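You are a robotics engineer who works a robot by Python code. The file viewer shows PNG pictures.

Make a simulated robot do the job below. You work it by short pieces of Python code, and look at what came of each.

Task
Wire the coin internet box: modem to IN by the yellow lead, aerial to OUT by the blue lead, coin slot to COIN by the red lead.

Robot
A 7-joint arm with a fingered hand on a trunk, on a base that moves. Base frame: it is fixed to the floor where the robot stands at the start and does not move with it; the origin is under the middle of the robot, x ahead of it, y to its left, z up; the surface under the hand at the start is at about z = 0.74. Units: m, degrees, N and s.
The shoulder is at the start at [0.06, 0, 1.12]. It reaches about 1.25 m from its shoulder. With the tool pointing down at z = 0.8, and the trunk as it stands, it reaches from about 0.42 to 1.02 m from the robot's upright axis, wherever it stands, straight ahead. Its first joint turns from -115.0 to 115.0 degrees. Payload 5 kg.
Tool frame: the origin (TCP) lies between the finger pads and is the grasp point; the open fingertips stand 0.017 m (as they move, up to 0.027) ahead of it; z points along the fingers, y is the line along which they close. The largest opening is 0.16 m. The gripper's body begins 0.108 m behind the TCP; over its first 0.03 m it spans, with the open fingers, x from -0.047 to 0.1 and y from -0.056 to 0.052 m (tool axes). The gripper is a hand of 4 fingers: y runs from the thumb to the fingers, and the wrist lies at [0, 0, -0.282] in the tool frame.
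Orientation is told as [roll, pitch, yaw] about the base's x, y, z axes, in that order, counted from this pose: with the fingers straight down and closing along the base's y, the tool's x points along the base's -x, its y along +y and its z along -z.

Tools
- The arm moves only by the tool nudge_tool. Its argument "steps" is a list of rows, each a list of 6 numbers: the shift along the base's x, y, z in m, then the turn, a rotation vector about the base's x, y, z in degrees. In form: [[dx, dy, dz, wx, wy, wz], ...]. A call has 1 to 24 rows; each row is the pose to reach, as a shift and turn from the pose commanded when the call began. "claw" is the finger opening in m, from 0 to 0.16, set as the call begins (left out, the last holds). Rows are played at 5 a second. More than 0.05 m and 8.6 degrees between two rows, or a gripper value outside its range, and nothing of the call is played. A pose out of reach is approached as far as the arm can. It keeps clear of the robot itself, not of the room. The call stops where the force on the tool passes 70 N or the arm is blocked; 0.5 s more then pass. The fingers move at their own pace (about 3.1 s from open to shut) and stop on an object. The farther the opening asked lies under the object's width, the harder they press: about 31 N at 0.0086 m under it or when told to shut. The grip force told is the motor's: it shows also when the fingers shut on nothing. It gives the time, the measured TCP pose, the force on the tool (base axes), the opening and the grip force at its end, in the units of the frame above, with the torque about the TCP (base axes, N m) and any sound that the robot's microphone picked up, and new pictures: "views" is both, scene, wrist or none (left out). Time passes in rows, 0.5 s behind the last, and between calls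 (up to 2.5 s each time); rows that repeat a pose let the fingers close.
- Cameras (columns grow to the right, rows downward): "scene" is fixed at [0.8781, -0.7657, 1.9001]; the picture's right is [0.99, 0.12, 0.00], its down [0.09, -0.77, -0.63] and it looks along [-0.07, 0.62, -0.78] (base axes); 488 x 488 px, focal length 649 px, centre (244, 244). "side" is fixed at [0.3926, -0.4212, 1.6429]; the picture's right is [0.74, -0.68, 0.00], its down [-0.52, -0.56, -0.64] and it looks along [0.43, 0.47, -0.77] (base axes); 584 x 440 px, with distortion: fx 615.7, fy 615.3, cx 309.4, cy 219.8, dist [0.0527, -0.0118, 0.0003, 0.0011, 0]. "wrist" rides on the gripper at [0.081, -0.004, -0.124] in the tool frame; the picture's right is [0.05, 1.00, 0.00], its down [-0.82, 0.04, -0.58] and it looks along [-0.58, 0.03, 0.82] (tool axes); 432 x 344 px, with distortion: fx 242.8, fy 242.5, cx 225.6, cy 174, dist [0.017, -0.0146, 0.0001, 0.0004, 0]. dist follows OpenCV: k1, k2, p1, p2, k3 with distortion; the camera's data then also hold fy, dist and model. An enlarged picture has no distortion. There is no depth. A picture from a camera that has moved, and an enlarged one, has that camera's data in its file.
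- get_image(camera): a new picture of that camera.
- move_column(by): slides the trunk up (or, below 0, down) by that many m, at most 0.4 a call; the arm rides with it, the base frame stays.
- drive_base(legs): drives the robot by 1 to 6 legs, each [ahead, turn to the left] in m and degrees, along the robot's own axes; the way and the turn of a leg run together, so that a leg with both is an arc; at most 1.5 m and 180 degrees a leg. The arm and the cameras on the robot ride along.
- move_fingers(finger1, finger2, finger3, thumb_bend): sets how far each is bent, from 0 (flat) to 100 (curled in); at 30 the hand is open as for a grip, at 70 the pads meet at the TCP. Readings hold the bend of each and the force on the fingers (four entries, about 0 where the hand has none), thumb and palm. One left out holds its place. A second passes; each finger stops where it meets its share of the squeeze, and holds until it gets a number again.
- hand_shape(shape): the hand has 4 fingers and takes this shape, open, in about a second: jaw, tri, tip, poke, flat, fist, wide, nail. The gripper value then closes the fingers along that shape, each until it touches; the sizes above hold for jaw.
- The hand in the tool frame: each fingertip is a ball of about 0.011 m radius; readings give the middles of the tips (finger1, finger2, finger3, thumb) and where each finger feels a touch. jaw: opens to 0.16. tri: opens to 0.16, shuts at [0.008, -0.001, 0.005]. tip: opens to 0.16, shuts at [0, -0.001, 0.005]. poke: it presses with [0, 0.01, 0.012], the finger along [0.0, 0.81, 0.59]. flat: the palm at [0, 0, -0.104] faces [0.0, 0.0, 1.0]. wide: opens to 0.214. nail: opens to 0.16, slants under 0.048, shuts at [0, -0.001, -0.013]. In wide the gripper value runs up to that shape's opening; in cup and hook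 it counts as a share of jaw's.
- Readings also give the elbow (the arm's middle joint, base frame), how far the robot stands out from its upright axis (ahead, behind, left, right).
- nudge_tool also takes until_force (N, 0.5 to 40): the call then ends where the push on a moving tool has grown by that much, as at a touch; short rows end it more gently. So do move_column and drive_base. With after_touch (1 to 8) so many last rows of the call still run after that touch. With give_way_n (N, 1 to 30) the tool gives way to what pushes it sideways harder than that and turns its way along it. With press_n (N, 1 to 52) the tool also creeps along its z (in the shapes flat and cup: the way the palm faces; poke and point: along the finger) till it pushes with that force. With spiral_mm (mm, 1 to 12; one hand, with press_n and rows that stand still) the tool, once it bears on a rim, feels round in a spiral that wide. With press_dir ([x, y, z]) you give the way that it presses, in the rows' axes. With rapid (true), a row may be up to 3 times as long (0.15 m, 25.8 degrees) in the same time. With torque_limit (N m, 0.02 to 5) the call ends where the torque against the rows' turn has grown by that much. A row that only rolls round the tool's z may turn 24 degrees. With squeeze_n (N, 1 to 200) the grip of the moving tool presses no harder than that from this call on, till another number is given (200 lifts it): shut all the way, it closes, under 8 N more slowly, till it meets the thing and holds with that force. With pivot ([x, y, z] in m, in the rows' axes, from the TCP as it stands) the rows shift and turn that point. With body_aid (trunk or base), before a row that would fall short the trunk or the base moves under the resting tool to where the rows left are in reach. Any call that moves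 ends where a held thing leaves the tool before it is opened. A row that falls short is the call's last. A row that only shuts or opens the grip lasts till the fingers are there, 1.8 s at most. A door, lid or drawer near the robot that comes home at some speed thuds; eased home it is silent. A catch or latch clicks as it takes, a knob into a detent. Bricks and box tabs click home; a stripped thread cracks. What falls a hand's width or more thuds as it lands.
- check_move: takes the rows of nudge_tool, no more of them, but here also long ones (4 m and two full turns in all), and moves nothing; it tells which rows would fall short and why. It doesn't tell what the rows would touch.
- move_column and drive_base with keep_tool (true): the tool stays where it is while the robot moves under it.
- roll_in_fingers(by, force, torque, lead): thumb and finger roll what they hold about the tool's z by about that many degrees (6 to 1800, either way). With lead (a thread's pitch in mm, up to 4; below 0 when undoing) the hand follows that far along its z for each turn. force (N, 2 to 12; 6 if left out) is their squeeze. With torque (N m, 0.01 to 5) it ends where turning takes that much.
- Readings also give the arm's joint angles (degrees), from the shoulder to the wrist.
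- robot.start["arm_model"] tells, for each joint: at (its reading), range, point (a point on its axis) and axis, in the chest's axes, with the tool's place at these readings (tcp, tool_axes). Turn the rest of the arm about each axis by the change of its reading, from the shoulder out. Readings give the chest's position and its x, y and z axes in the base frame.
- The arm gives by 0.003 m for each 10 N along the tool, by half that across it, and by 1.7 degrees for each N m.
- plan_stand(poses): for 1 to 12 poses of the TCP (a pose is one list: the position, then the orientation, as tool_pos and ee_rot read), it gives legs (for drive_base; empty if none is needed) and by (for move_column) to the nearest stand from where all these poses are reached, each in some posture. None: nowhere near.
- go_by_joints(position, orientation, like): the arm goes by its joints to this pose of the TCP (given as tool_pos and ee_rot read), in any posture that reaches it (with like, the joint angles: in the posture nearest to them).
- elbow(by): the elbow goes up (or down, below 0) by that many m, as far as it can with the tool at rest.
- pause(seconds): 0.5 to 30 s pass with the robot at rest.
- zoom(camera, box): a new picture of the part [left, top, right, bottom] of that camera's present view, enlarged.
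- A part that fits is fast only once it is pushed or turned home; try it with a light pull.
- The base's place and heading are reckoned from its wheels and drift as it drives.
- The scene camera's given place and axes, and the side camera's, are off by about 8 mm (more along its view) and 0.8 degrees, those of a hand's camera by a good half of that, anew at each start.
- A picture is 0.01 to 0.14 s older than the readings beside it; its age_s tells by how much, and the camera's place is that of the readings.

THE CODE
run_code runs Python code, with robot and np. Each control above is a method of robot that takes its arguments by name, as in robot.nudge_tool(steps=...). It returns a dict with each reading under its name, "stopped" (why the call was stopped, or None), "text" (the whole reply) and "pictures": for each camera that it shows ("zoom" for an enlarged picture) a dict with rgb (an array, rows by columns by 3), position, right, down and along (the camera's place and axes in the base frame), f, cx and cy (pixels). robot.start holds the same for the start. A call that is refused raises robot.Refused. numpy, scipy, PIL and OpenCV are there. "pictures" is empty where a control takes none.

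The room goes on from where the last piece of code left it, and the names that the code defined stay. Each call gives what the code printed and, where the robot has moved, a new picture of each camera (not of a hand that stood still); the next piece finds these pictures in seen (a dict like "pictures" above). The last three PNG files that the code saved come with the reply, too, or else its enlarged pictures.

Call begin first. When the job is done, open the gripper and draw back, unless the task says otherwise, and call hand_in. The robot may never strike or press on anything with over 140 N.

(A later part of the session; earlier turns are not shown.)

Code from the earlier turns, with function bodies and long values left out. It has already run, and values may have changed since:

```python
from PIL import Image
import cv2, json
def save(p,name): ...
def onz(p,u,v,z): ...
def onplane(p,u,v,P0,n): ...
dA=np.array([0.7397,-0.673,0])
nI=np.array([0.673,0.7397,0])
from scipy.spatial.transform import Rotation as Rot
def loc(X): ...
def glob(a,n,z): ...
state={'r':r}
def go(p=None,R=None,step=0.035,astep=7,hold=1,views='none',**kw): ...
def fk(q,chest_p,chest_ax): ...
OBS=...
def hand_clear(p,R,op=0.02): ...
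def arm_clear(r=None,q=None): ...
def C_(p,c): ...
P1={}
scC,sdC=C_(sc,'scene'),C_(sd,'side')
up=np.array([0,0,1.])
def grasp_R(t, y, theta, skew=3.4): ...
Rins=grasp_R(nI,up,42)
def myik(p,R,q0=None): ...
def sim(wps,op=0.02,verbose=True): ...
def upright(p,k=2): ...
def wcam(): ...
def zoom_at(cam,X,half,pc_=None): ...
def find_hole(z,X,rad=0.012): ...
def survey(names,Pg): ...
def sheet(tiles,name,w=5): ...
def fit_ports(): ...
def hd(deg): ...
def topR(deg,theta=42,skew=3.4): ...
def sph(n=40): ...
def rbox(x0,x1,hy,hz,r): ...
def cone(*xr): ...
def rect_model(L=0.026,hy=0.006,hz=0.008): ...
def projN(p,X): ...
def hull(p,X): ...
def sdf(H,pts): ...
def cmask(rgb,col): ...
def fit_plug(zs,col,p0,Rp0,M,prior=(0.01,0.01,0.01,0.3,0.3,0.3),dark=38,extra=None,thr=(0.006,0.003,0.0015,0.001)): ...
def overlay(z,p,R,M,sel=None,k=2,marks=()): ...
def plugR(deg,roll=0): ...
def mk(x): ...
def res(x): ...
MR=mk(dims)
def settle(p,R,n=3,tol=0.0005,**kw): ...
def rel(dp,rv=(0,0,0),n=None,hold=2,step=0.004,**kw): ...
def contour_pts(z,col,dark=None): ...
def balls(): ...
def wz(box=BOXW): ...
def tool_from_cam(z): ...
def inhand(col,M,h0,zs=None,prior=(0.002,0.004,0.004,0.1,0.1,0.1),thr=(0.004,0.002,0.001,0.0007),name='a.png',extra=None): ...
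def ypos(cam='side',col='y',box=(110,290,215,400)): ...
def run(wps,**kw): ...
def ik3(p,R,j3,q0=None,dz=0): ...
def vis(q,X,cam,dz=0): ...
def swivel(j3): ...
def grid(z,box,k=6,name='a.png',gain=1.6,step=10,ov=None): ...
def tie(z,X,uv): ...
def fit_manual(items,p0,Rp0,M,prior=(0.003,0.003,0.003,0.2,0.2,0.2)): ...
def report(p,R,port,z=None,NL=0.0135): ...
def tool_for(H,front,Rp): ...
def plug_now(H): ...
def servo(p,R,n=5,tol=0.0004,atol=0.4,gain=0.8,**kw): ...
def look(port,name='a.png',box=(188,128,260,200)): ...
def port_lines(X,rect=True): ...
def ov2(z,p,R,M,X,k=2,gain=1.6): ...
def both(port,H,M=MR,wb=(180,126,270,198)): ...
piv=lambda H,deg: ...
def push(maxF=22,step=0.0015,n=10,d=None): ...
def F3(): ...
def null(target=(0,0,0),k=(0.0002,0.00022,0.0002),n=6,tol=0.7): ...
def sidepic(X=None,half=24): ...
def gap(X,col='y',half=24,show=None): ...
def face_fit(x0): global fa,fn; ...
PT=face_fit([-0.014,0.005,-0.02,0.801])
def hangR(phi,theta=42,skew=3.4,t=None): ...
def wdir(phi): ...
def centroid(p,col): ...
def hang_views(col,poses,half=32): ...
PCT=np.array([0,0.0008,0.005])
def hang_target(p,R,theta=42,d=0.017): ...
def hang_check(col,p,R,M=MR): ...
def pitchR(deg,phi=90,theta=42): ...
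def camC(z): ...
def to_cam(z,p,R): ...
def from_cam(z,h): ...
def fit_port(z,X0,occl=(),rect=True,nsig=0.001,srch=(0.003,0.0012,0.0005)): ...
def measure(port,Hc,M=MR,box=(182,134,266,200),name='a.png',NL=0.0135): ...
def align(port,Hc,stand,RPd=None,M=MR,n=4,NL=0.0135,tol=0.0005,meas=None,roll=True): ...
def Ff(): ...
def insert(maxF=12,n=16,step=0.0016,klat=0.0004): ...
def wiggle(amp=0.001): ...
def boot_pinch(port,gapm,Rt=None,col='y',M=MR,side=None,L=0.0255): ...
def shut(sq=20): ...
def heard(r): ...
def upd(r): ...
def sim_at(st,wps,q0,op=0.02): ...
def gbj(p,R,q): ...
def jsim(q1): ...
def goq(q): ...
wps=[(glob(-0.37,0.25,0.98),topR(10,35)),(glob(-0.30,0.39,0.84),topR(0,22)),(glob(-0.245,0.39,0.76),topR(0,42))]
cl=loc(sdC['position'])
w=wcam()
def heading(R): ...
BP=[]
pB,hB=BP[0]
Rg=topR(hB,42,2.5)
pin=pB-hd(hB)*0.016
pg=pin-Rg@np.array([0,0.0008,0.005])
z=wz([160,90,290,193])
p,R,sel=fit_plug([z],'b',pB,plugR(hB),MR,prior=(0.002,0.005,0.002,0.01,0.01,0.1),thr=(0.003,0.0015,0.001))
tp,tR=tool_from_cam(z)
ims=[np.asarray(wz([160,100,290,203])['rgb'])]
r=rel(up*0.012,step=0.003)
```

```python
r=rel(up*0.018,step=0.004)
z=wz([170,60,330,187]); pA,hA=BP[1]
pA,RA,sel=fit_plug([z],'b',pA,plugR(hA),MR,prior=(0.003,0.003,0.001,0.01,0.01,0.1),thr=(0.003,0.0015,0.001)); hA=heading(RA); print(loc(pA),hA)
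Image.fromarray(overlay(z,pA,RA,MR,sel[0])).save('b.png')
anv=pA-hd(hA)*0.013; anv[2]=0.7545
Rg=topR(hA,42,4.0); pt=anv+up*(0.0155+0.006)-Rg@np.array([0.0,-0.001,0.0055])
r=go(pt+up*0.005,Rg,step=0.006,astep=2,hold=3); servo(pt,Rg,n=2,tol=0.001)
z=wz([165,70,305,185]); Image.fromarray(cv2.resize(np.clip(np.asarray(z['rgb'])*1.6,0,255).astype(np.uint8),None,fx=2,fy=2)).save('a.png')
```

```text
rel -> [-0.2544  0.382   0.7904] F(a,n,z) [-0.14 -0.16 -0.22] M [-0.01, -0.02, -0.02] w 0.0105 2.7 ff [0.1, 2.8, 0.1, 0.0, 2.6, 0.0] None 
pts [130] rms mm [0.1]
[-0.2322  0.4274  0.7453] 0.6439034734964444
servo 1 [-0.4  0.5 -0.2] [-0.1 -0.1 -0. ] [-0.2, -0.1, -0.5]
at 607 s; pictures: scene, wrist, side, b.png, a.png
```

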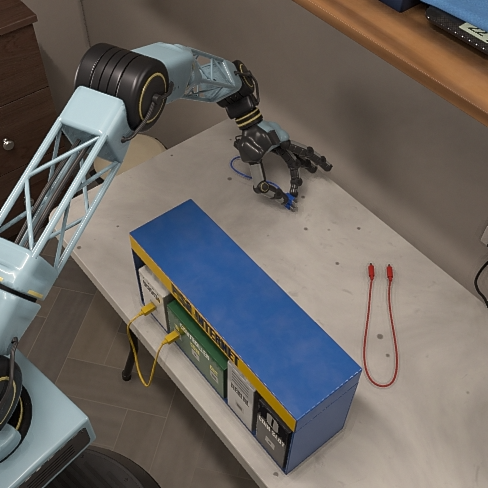

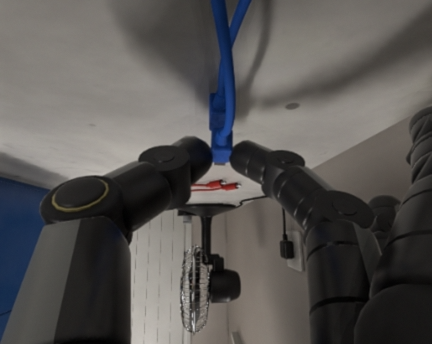

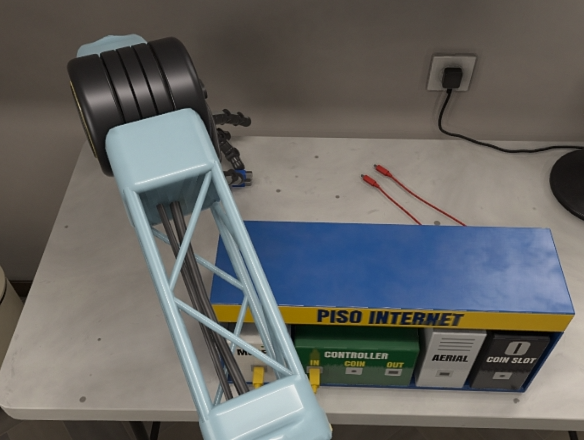

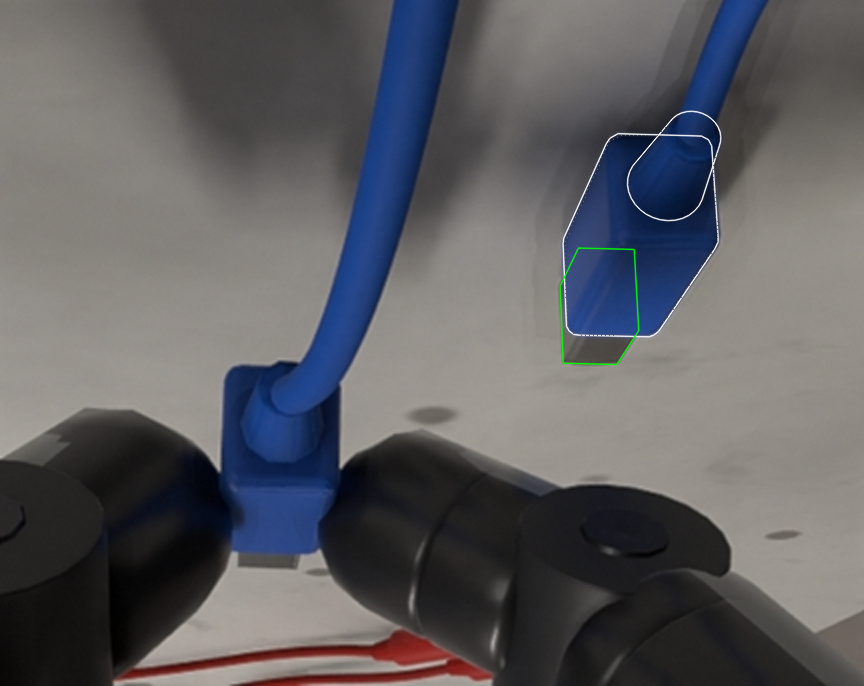

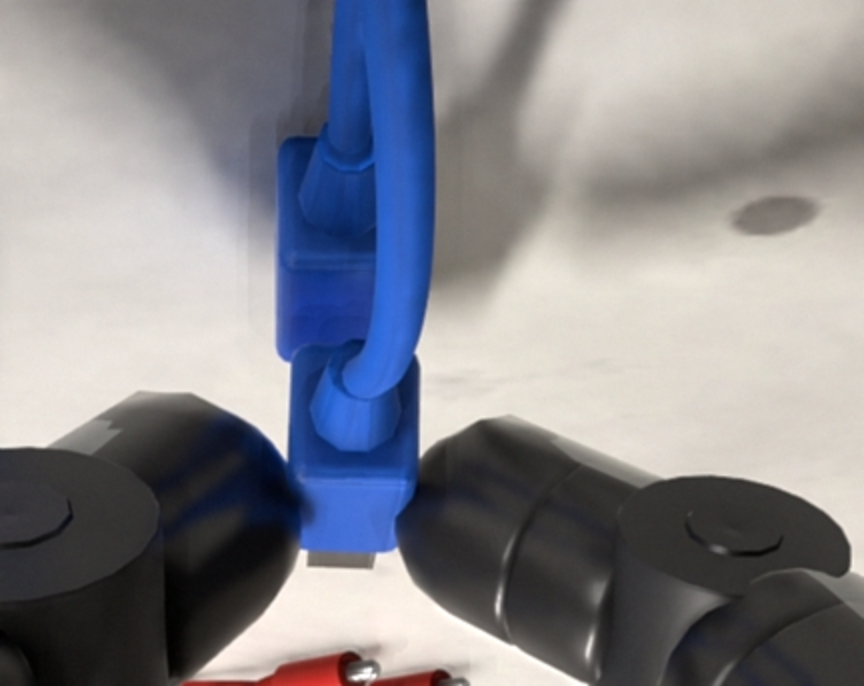

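```python
def pic(box=(165,80,295,190),g=1.6): return np.clip(np.asarray(wz(list(box))['rgb'])*g,0,255).astype(np.uint8)
r=rel(-nI*0.0013-up*0.003)
ims=[pic()]
r=rel(-up*0.008,step=0.0006,until_force=1.8); ims.append(pic()); print(r.get('touch'))
sheet(ims,'a.png',2)
```

```text
rel -> [-0.25    0.4268  0.7777] F(a,n,z) [ 0.11  0.43 -0.46] M [0.03, 0.02, 0.0] w 0.0105 3.3 ff [0.1, 2.8, 0.0, 0.1, 2.8, 0.1] None 
rel -> [-0.2497  0.4261  0.7744] F(a,n,z) [-0.56  0.17  1.2 ] M [-0.02, 0.0, 0.02] w 0.0106 3.2 ff [0.1, 3.0, 0.0, 0.0, 3.0, 0.1] stopped in row 10: the force on the tool changed by as much as was asked; the commanded pose now lies on the row's line, as far along as the tool got 
[None, [0.0, 0.0071, 0.0056], None, [0.0006, -0.0069, 0.0043]]
at 610 s; pictures: scene, wrist, side, a.png
```

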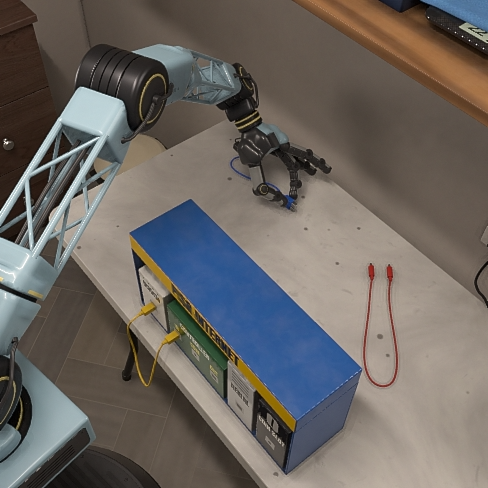

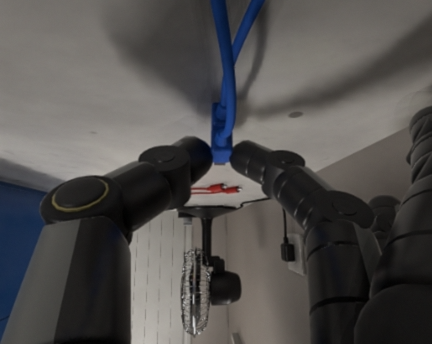

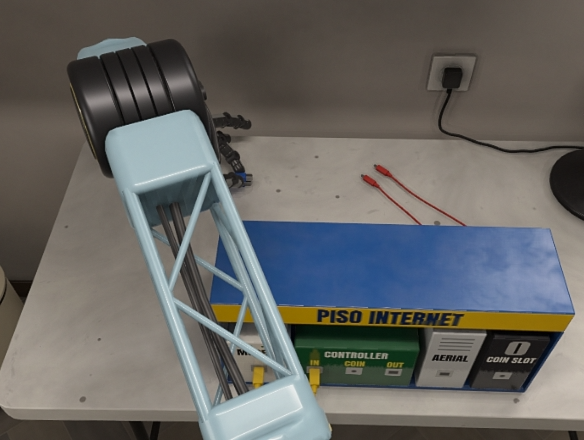

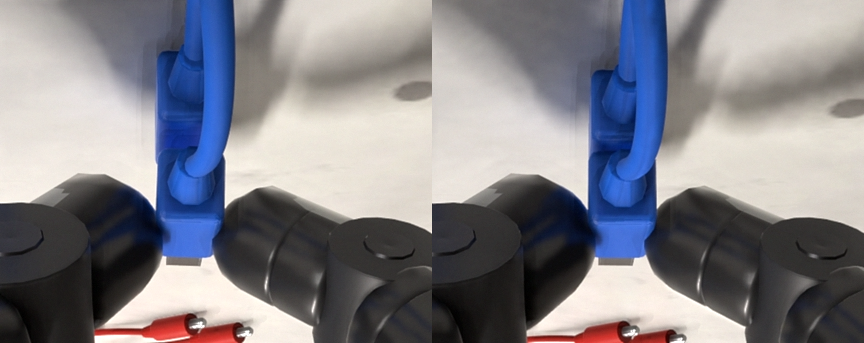

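```python
r=rel([0,0,0],n=1,hold=3,claw=0.008)
r=rel(-up*0.0065,step=0.0005,until_force=7.0); print(r.get('touch'),r['fingertips'])
z=wz([190,122,262,186]); grid(z,(100,20,330,343),3,'a.png',gain=2.2,step=20)
```

```text
rel -> [-0.2497  0.4261  0.7744] F(a,n,z) [0.63 0.03 1.17] M [-0.04, 0.01, -0.03] w 0.0106 3.0 ff [0.1, 2.9, 0.0, 0.0, 3.0, 0.0] None 
rel -> [-0.249   0.4259  0.7712] F(a,n,z) [ 0.45 -0.44  7.07] M [-0.01, -0.02, 0.02] w 0.0111 6.0 ff [0.1, 5.9, 0.0, 0.1, 6.7, 0.0] None 
[None, [-0.0005, 0.0061, 0.0048], None, [-0.0002, -0.0066, 0.0037]] [[0.0297, 0.095, 0.0053], [0.0, 0.0143, 0.0056], [-0.0302, 0.0962, 0.0036], [0.0, -0.017, 0.0032]]
at 614 s; pictures: scene, wrist, side, a.png
```

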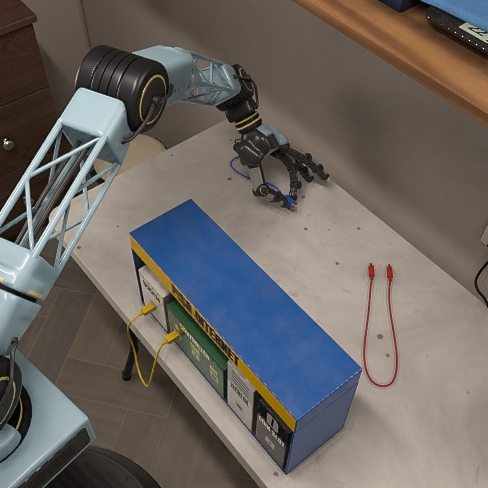

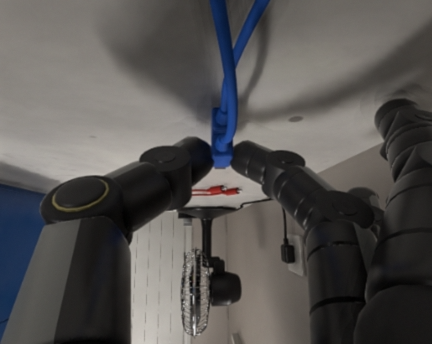

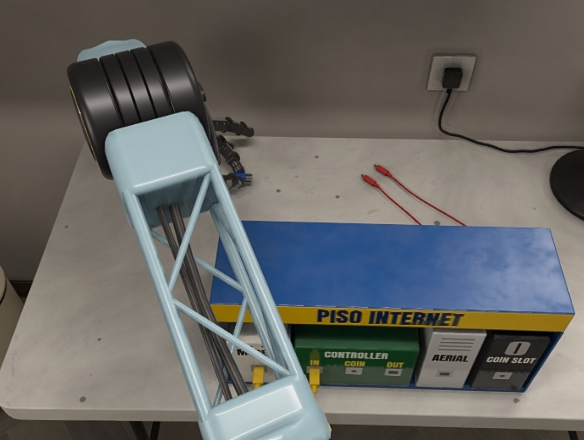

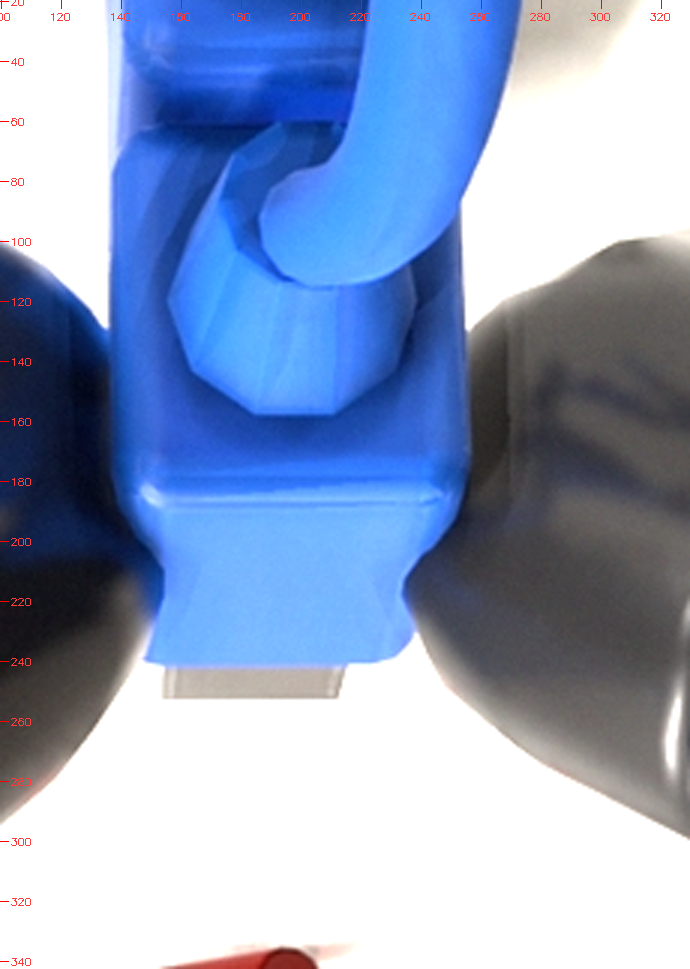

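```python
r=rel([0,0,0],n=1,hold=4,claw=0.008,squeeze_n=2.5); print(r['fingertips'])
dz=r['tool_pos'][2]-0.7672
if dz>0.0005: r=rel(-up*dz,step=0.0005,until_force=7.0)
print(r.get('touch'),r['fingertips'])
z=wz([190,122,262,186]); grid(z,(100,20,330,343),3,'a.png',gain=2.2,step=20)
```

```text
rel -> [-0.25    0.426   0.7702] F(a,n,z) [ 0.22 -0.8   4.56] M [0.02, -0.02, -0.01] w 0.009 2.1 ff [0.0, 2.7, 0.1, 0.1, 3.0, 0.0] None 
[[0.0301, 0.1121, -0.005], [-0.0003, 0.0152, 0.007], [-0.0299, 0.1113, -0.0043], [-0.0004, -0.0184, 0.0041]]
rel -> [-0.2493  0.427   0.7685] F(a,n,z) [-0.09  0.83  3.61] M [-0.01, -0.01, 0.02] w 0.0088 2.0 ff [0.0, 3.1, 0.0, 0.0, 2.8, 0.1] None 
[None, [0.0, 0.0062, 0.0054], None, [-0.0003, -0.0068, 0.004]] [[0.0301, 0.1121, -0.005], [-0.0003, 0.0152, 0.007], [-0.0306, 0.1122, -0.0054], [-0.0004, -0.0184, 0.0041]]
at 618 s; pictures: scene, wrist, side, a.png
```

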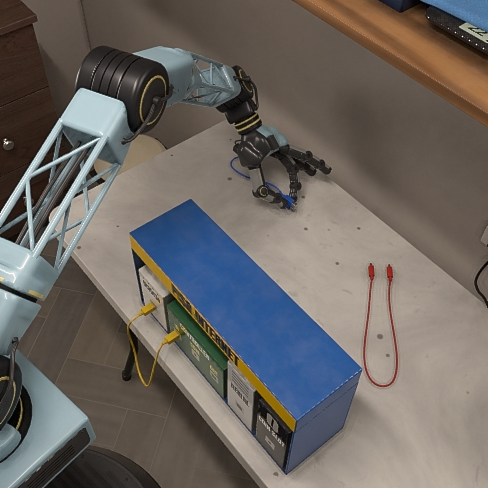

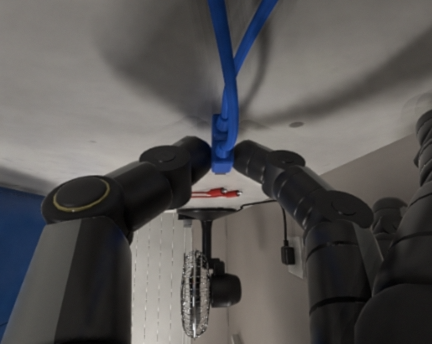

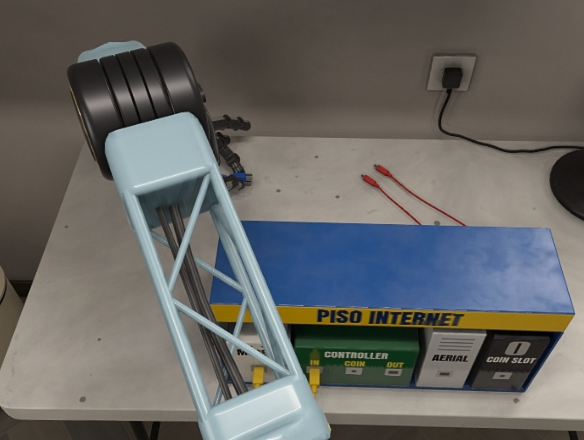

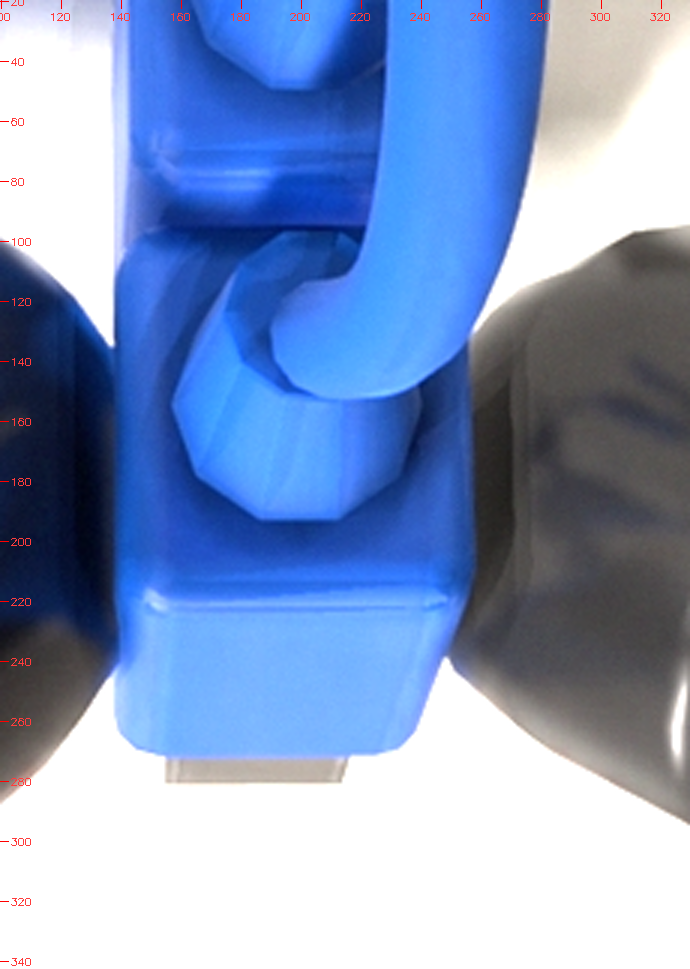

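```python
tp,tR=tool_from_cam(z); R_=plugR(hA); p_=tp+tR@PCT+R_[:,0]*0.017
items=[(z,'body',[(138,120),(138,200),(138,255),(145,268),(160,271),(220,270.5),(235,265),(245,245),(257,210),(257,170),(256,140),(160,95)],0.00015),(z,'nose',[(155,275),(170,280),(205,280),(215,275)],0.00015),(z,'boot',[(158,155),(188,192.5),(212,192.5),(236,178)],0.0003)]
p,R=fit_manual(items,p_,R_,MR,prior=(0.003,0.005,0.005,0.2,0.2,0.2)); print('pinch',np.round(R.T@(tp+tR@PCT-p)*1000,1),'t',R[:,0]@np.c_[dA,nI,up]); Hc=to_cam(z,p,R)
```

```text
res [ 1.1 -0.4  0.2 -0.5  0.1  0.1 -1.   0.  -0.6  0.5  0.5 -0.5  0.4 -0.   0.3  0.7  0.  -0.3 -0.3  0.8]
sigma [1.14 0.1  0.27] [0.8 0.4 0.3]
pinch [-16.4   0.1   1.3] t [ 0.9998  0.0219 -0.004 ]
at 618 s; pictures: none, as the robot has not moved
```

```python
r=rel(up*0.001,n=2,hold=3,claw=0.0,squeeze_n=6)
r=rel([0,0,0],n=1,hold=5,claw=0.0,squeeze_n=20)
r=rel(up*0.03,step=0.004)
for i in range(2): r=upd(robot.move_fingers(finger1=0,finger3=0))
print(r['bend'],r['finger forces']); z=wz([190,122,262,186]); Image.fromarray(overlay(z,*from_cam(z,Hc),MR)).save('a.png')
r=run([(glob(-0.33,0.33,0.92),topR(5,42))],step=0.012,astep=3)
r=upd(robot.move_column(by=-0.2,keep_tool=True)); print(r['stopped'],r['chest position'],r['joint angles'],arm_clear())
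wps=[(glob(-0.38,0.20,1.03),topR(15,42)),(glob(-0.38,0.12,1.15),topR(25,45)),(glob(-0.38,0.10,1.25),topR(30,48))]; sim(wps)
```

```text
rel -> [-0.2494  0.4275  0.7669] F(a,n,z) [ 0.01 -0.15  3.  ] M [0.03, -0.08, 0.01] w 0.0088 5.6 ff [1.0, 5.2, 0.1, 0.0, 6.0, 0.0] None 
rel -> [-0.2492  0.4275  0.7665] F(a,n,z) [ 0.13 -0.03  2.73] M [0.07, -0.08, -0.01] w 0.0089 20.3 ff [1.1, 17.1, 0.1, 0.0, 17.5, 0.0] None 
rel -> [-0.2497  0.4264  0.7963] F(a,n,z) [-0.12  0.1   0.24] M [0.02, 0.03, -0.02] w 0.0092 8.9 ff [0.0, 8.2, 0.1, 0.1, 8.3, 0.0] None 
[0.0, 68.0, 0.0, 67.0] [0.0, 8.3, 0.0, 0.0, 8.3, 0.0]
at [-0.329  0.33   0.92 ] err 0.0009 0.3 [-23.0, 48.2, 2.2, 78.7, -40.7, 77.0, 45.5] shelf 0.098 [0.0, -0.6, -0.4] 8.3
None [0.4047, -0.4645, 0.8713] [-22.3, 38.5, 3.6, 70.0, -39.8, 91.6, 34.1] {'box': 0.155, 'table': 0.27, 'wall': 0.258, 'shelf': 0.146, 'fan': 0.632, 'sidecam': 0.433}
to [-0.38  0.2   1.03] err 0.0 hand shelf 0.12 arm shelf 0.105 qmin [-32.  23.   4.  73. -40.  92.  32.] qmax [-24.  35.   4.  81. -39.  95.  34.]
to [-0.38  0.12  1.15] err 0.0 hand shelf 0.13 arm shelf 0.115 qmin [-39.  13.   4.  82. -43.  96.  23.] qmax [-34.  21.   4.  83. -40. 101.  30.]
to [-0.38  0.1   1.25] err 0.0 hand shelf 0.079 arm shelf 0.187 qmin [-42.  11.   4.  74. -48. 104.  13.] qmax [-40.  12.   4.  80. -45. 108.  20.]
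at 631 s; pictures: scene, wrist, side, a.png
```

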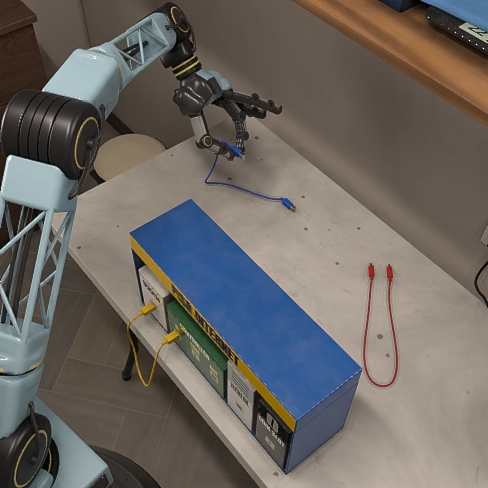

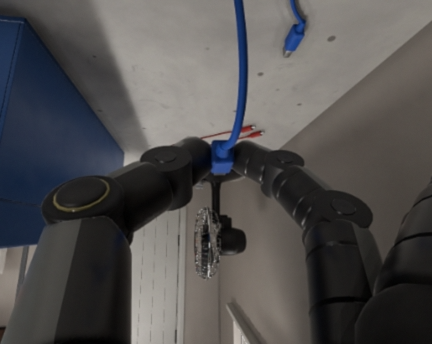

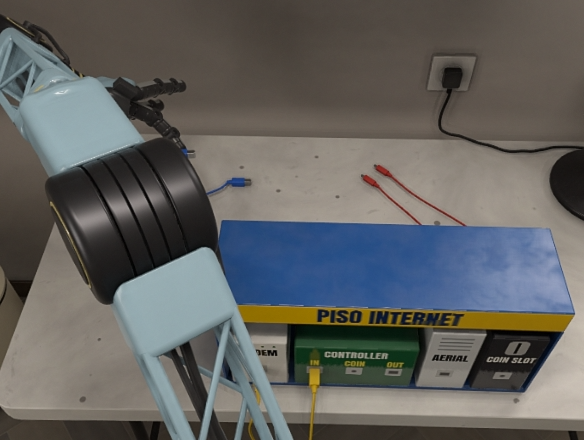

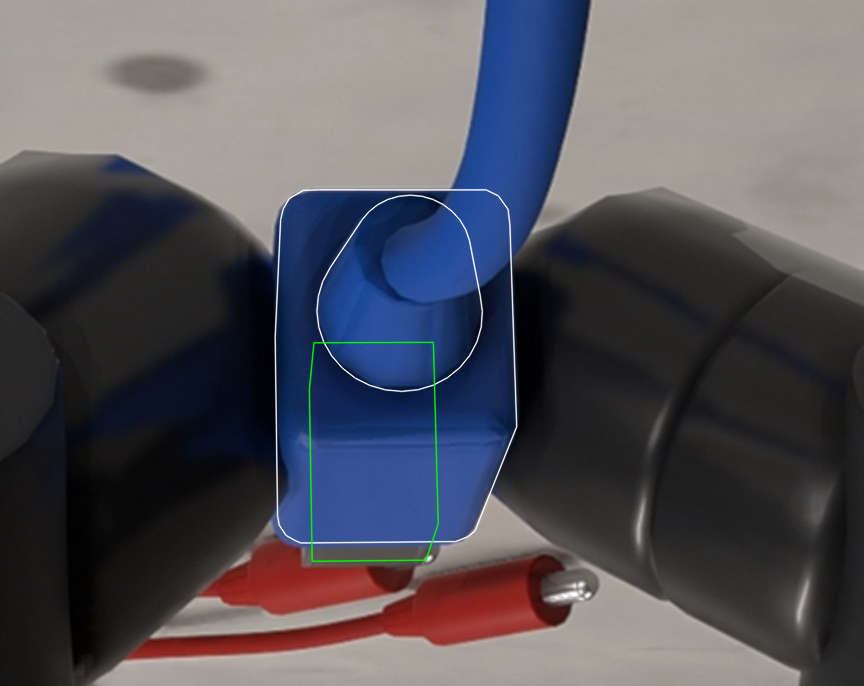

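```python
r=run(wps,step=0.008,astep=2); upd(robot.pause(seconds=3)); print(r['finger forces'])
```

```text
at [-0.378  0.201  1.03 ] err 0.0026 0.3 [-26.9, 23.8, 10.8, 80.9, -41.3, 96.6, 33.2] shelf 0.108 [0.0, -0.6, 0.2] 8.2
at [-0.382  0.121  1.15 ] err 0.0017 0.3 [-27.1, 13.3, 18.5, 82.3, -45.6, 103.4, 24.7] shelf 0.174 [0.0, -0.5, -0.6] 8.1
at [-0.382  0.099  1.25 ] err 0.0018 0.6 [-27.2, 11.4, 22.2, 73.8, -51.4, 111.0, 15.1] shelf 0.214 [-0.9, -0.8, 0.5] 8.1
[0.0, 8.1, 0.0, 0.0, 8.2, 0.0]
at 648 s; pictures: scene, wrist, side
```

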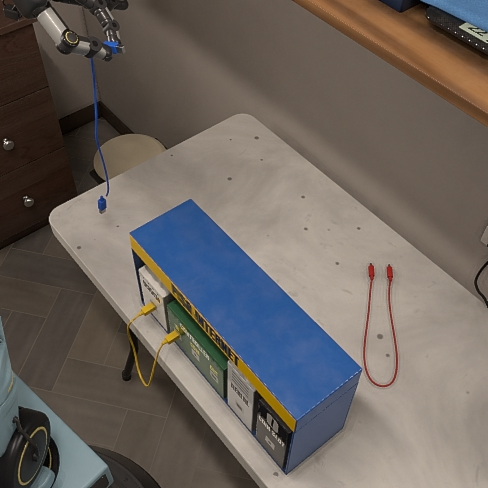

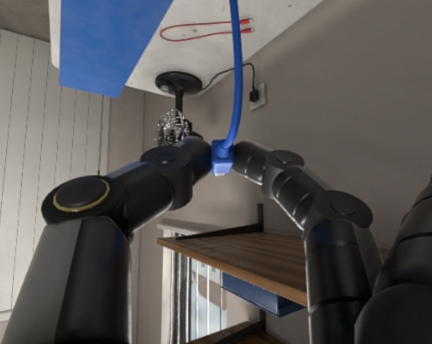

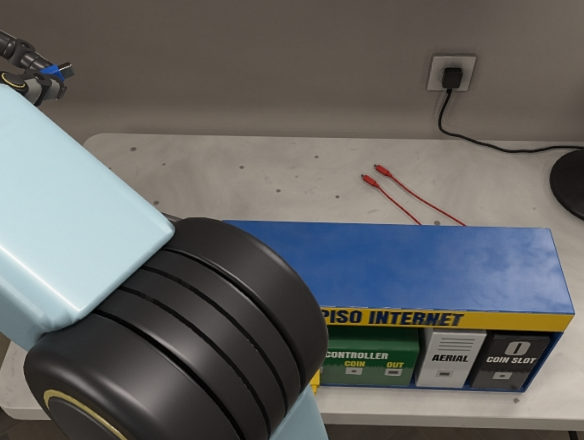

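```python
r=upd(robot.drive_base(legs=[[-0.31,0]])); print(r['stopped'],r['robot x, y, heading'],loc(np.r_[r['robot x, y, heading'][:2],0]),loc(r['tool_pos']),r['joint angles'],arm_clear(),r['finger forces'])
upd(robot.pause(seconds=3))
wps=[(glob(-0.2,-0.20,1.10),topR(45,42)),(glob(0.08,-0.19,1.0),topR(70,42))]; sim(wps)
for p_,R_ in [(glob(0.12,-0.15,0.95),topR(80,55)),(glob(0.12,-0.15,0.9),grasp_R(nI,up*0.6-dA,50)),(PT['OUT']-nI*0.1,Rins)]:
    q,e=myik(p_,R_,[30,10,0,130,-60,-30,0]); print(np.round(q),round(e,2),arm_clear(q=q))
```

```text
None [0.2322, -0.7216, 56.5] [-0.0221 -0.7327  0.    ] [-0.3315 -0.2012  1.2509] [-27.1, 11.2, 22.3, 74.1, -51.4, 110.6, 14.8] {'box': 0.542, 'table': 0.572, 'wall': 0.875, 'shelf': 0.515, 'fan': 0.913, 'sidecam': 0.204} [0.0, 8.2, 0.0, 0.0, 8.1, 0.1]
to [-0.2 -0.2  1.1] err 0.0 hand box 0.186 arm sidecam 0.199 qmin [-24.  -8.  22.  81. -49.  72.   4.] qmax [ -8.   7.  22. 111. -40. 104.  14.]
to [ 0.08 -0.19  1.  ] err 2.66 hand box 0.139 arm sidecam 0.239 qmin [-12. -18.  -0. 115. -41.  26. -79.] qmax [ 21. -12.  22. 132.  -5.  65.  -3.]
[ 33. -13.   0. 142. -81. -15. -17.] 0.0 {'box': 0.336, 'table': 0.435, 'wall': 0.935, 'shelf': 0.621, 'fan': 0.654, 'sidecam': 0.317}
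[ 49.   2.  -0. 137. -96. -52.  -1.] 0.0 {'box': 0.304, 'table': 0.378, 'wall': 0.92, 'shelf': 0.635, 'fan': 0.608, 'sidecam': 0.257}
[ 43.  39.  -0. 132. -82. -92.   9.] 0.0 {'box': 0.221, 'table': 0.183, 'wall': 0.844, 'shelf': 0.592, 'fan': 0.533, 'sidecam': 0.383}
at 656 s; pictures: scene, wrist, side
```

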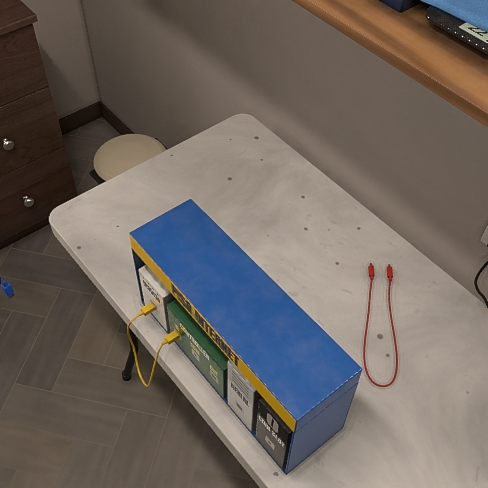

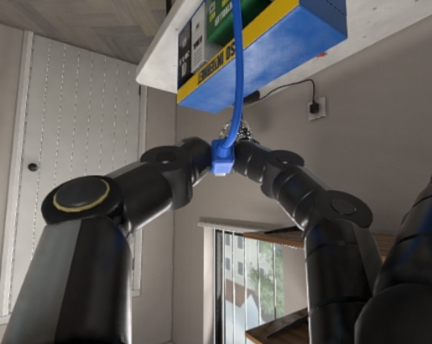

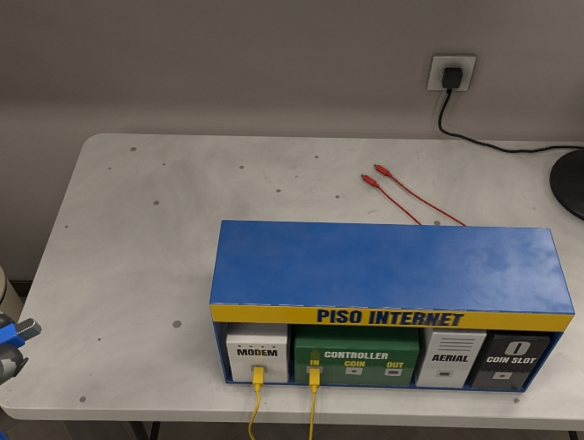

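```python
r=state['r']
def FK(q): r=state['r']; pts,t,R=fk(np.array(q,float),np.array(r['chest position']),r['chest axes']); return t,R
for q in ([40,5,0,132,-70,22,0],[42,8,0,134,-75,-22,0],[45,10,0,135,-70,20,0],[47,12,0,136,-75,-20,0]):
    t,R=FK(q); pt_=R@np.array([-0.74,0,0.67]); print(q,np.round(loc(t),2),'plug dir',np.round(pt_@np.c_[dA,nI,up],2),'y',np.round(R[:,1]@np.c_[dA,nI,up],2))
tA,RA_=FK([40,5,0,132,-70,22,0])
wps=[(glob(-0.2,-0.22,1.10),topR(35,42)),(glob(0.1,-0.25,1.0),topR(25,42)),(tA,RA_)]; sim(wps)
```

```text
[40, 5, 0, 132, -70, 22, 0] [ 0.36 -0.22  0.84] plug dir [ 0.87  0.49 -0.04] y [-0.49  0.87 -0.06]
[42, 8, 0, 134, -75, -22, 0] [ 0.22 -0.1   0.83] plug dir [ 0.5   0.86 -0.01] y [-0.77  0.46  0.44]
[45, 10, 0, 135, -70, 20, 0] [ 0.37 -0.28  0.76] plug dir [ 0.89  0.42 -0.16] y [-0.44  0.89 -0.1 ]
[47, 12, 0, 136, -75, -20, 0] [ 0.26 -0.15  0.77] plug dir [ 0.59  0.8  -0.12] y [-0.7   0.58  0.42]
to [-0.2  -0.22  1.1 ] err 0.0 hand box 0.183 arm sidecam 0.2 qmin [-24.  -6.  22.  81. -49.  81.  13.] qmax [-11.   8.  22. 109. -40. 106.  16.]
to [ 0.1  -0.25  1.  ] err 0.02 hand box 0.135 arm sidecam 0.236 qmin [ -6. -18.   1. 113. -47.  56.   2.] qmax [ 14.  -9.  22. 132. -38.  78.  12.]
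to [ 0.357 -0.22   0.839] err 0.0 hand box 0.099 arm box 0.241 qmin [ 11. -17.   1. 132. -70.  22.  -4.] qmax [ 41.   5.   1. 135. -48.  51.   0.]
at 656 s; pictures: none, as the robot has not moved
```

```python
qA=[46,12,0,133,-70,18,0]; qB=[52,14,0,133,-75,-18,0]; tA,RA_=FK(qA); print(loc(tA),loc(FK(qB)[0]))
wps=[(glob(-0.2,-0.21,1.10),topR(35,42)),(glob(0.12,-0.19,0.96),topR(25,42)),(tA,RA_)]; sim(wps)
r=run(wps,step=0.012,astep=3)
try: r=goq(qB)
except robot.Refused as ex: print(ex)
```

```text
[ 0.3822 -0.2599  0.7589] [ 0.3289 -0.1627  0.7674]
to [-0.2  -0.21  1.1 ] err 0.0 hand box 0.176 arm sidecam 0.2 qmin [-24.  -5.  22.  81. -49.  81.  13.] qmax [-10.   8.  22. 108. -41. 106.  16.]
to [ 0.12 -0.19  0.96] err 0.0 hand box 0.064 arm sidecam 0.232 qmin [ -6. -12.  22. 111. -47.  46.   3.] qmax [ 32.  -7.  22. 130. -41.  77.  12.]
to [ 0.382 -0.26   0.759] err 0.0 hand box 0.069 arm box 0.245 qmin [ 36.  -9.  22. 132. -75.  23.  -1.] qmax [ 66.  13.  22. 136. -48.  42.   4.]
at [-0.2   -0.211  1.101] err 0.0011 0.3 [-17.7, -4.8, 15.2, 107.5, -41.2, 81.6, 13.4] sidecam 0.224 [0.3, -0.2, -0.6] 8.1
at [ 0.12  -0.19   0.956] err 0.0037 0.6 [0.0, -9.0, -6.2, 130.4, -53.2, 49.3, 8.8] box 0.277 [-1.5, 0.0, 0.2] 8.2
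at [ 0.383 -0.259  0.76 ] err 0.0013 0.4 [22.3, 13.2, -25.9, 132.8, -58.8, 13.0, -9.3] sidecam 0.234 [-0.4, -0.5, 0.4] 8.1
target [ 0.329 -0.163  0.767] 0.071
it found no way there; nothing moved
at 676 s; pictures: scene, wrist, side
```

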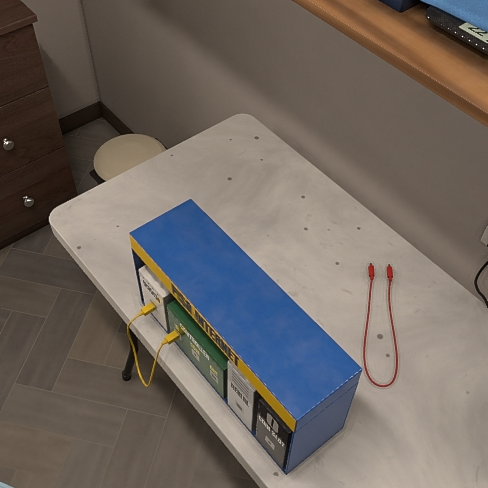

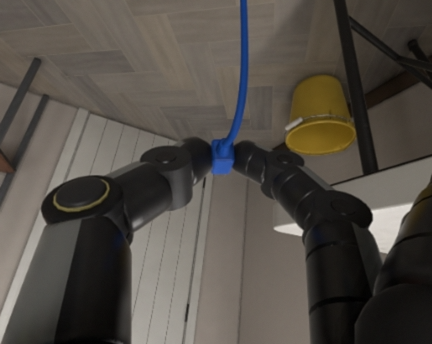

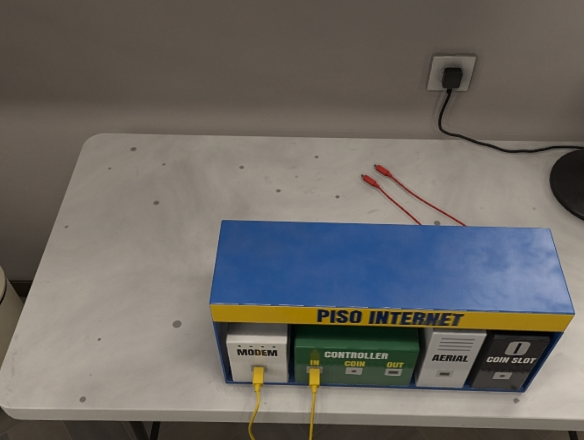

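```python
def go_jointpath(q1,n=12,**kw):
    q0=np.array(state['r']['joint angles']); t0,R0_=FK(q0); rows=[]
    for s in np.linspace(0,1,n+1)[1:]:
        t,R=FK(q0*(1-s)+np.array(q1)*s); rows.append([float(x) for x in np.r_[t-t0,Rot.from_matrix(R@R0_.T).as_rotvec(degrees=True)]])
    print('end',loc(t),hand_clear(t,R))
    r=upd(robot.nudge_tool(steps=rows+[rows[-1]],**kw)); print(r['stopped'],r['joint angles'],loc(r['tool_pos']),r['finger forces']); return r
q=np.array(state['r']['joint angles']); q1=q+[6,0,0,0,-4,-35,0]
t,R=FK(q1); print(loc(t),hand_clear(t,R))
if min(hand_clear(t,R).values())>0.04: r=go_jointpath(q1,14)
```

```text
[ 0.3562 -0.1545  0.8028] {'box': 0.079, 'table': 0.098, 'wall': 0.68, 'shelf': 0.576, 'fan': 0.362, 'sidecam': 0.658}
end [ 0.3562 -0.1545  0.8028] {'box': 0.079, 'table': 0.098, 'wall': 0.68, 'shelf': 0.576, 'fan': 0.362, 'sidecam': 0.658}
None [26.5, 13.3, -27.8, 132.9, -63.3, -22.3, -8.9] [ 0.3558 -0.156   0.8029] [0.1, 8.0, 0.0, 0.0, 8.3, 0.0]
at 681 s; pictures: scene, wrist, side
```

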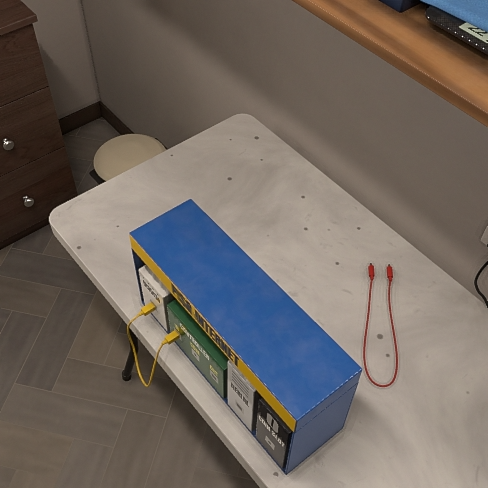

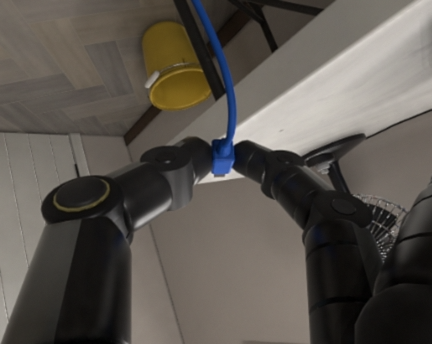

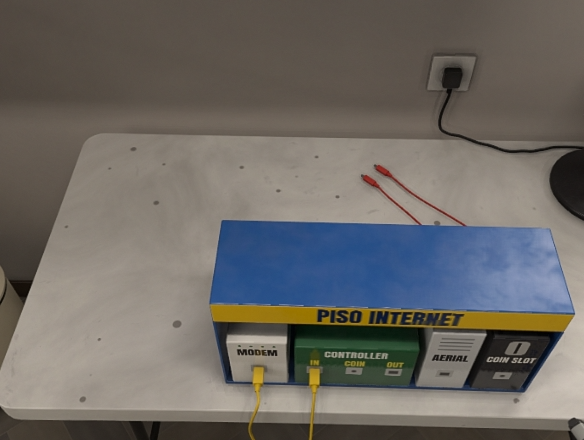

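```python
r=upd(robot.elbow(by=0.05)); print(r['stopped'],r['joint angles'],loc(r['tool_pos']))
wps=[(glob(0.2,-0.15,0.81),grasp_R(nI,up-dA*0.4,42)),(glob(0.03,-0.115,0.81),Rins)]; sim(wps)
r=run(wps,step=0.012,astep=3); upd(robot.pause(seconds=4))
Image.fromarray(upright(wcam())).save('b.png')
```

```text
None [26.5, 13.3, -27.8, 132.9, -63.1, -22.3, -9.0] [ 0.355  -0.1555  0.8039]
to [ 0.2  -0.15  0.81] err 0.0 hand box 0.076 arm sidecam 0.244 qmin [ 30.  14. -28. 122. -97. -96.   3.] qmax [ 39.  36. -28. 132. -78. -32.  10.]
to [ 0.03  -0.115  0.81 ] err 0.0 hand table 0.071 arm table 0.199 qmin [  20.   36.  -28.  125.  -94. -109.    9.] qmax [ 35.  41. -28. 133. -77. -98.  12.]
at [ 0.201 -0.15   0.81 ] err 0.0009 0.3 [26.0, 40.9, -43.3, 121.7, -92.7, -106.2, 7.8] table 0.256 [-0.6, 0.0, -0.3] 7.8
at [ 0.031 -0.117  0.81 ] err 0.0019 0.3 [27.1, 39.4, -20.5, 133.5, -79.4, -105.0, 10.9] table 0.2 [-0.1, 0.2, -0.1] 8.0
at 697 s; pictures: scene, wrist, side, b.png
```

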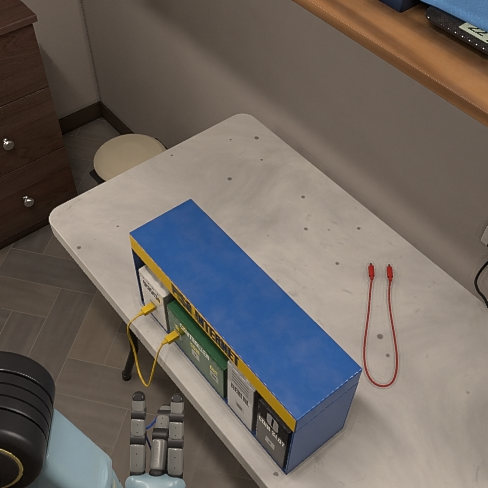

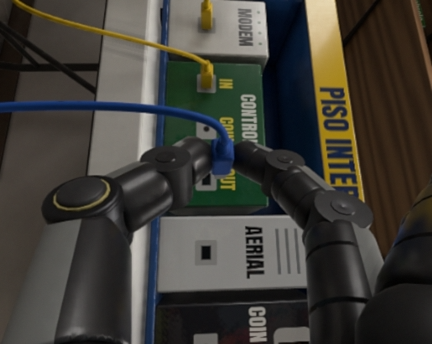

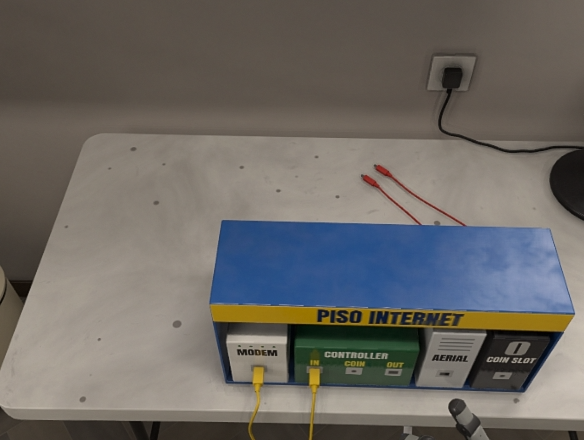

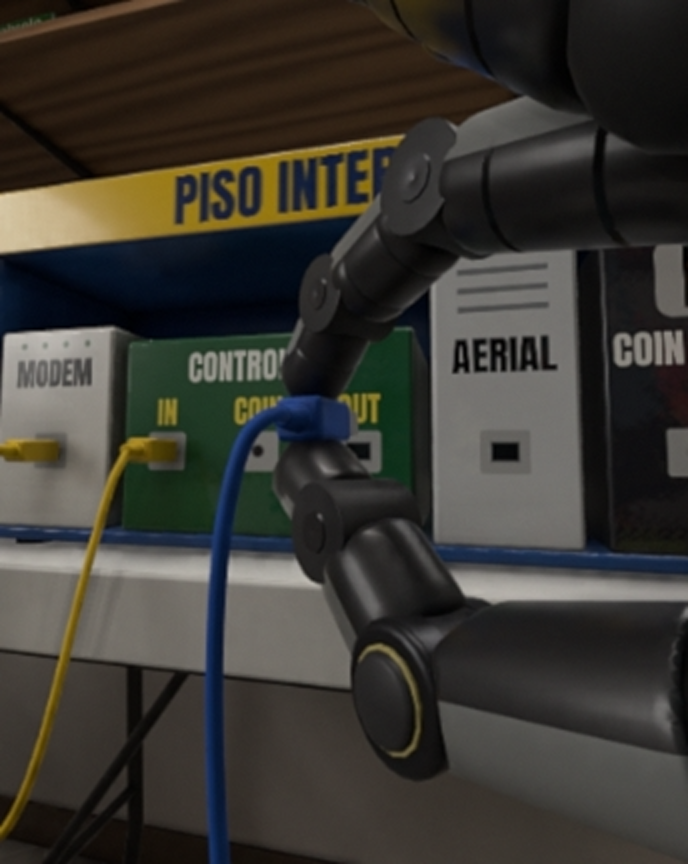

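```python
POBS={n:[] for n in P1}; tiles=[]
q=C_(wcam(),'wrist'); Xa=onplane(q,206,252,glob(0,0,0),nI); print(loc(Xa)); sh=(Xa-PT['aerial'])@dA
PG={n:X+dA*sh for n,X in PT.items()}
survey(['COIN','aerial'],PG)
r=run([(glob(0.085,-0.10,0.80),Rins)],step=0.008,hold=3); upd(robot.pause(seconds=1)); survey(['COIN','OUT','slot'],PG)
sheet(tiles,'b.png',5); PT=face_fit([-0.014,0.0,-0.01,0.801])
r=run([(PT['OUT']-nI*0.058+dA*0.004,Rins)],step=0.008,hold=3); upd(robot.pause(seconds=3))
z=wz([188,134,260,196]); grid(z,(90,10,310,323),4,'a.png',gain=1.8,step=20)
```

```text
[ 0.0939 -0.      0.8012]
at [ 0.085 -0.099  0.799] err 0.0016 0.2 [27.1, 43.5, -25.3, 126.9, -80.5, -108.6, 14.6] table 0.181 [-0.3, -0.3, 0.6] 8.0
da,dn [-0.016  -0.0001] yaw 0.6294591584423179 z 0.8001597870891811 rms 0.47395210952537803
at [ 0.021 -0.058  0.8  ] err 0.0017 0.1 [26.6, 41.3, -15.9, 127.4, -75.0, -100.6, 14.5] table 0.141 [-0.6, 0.3, 0.1] 8.0
at 710 s; pictures: scene, wrist, side, b.png, a.png
```

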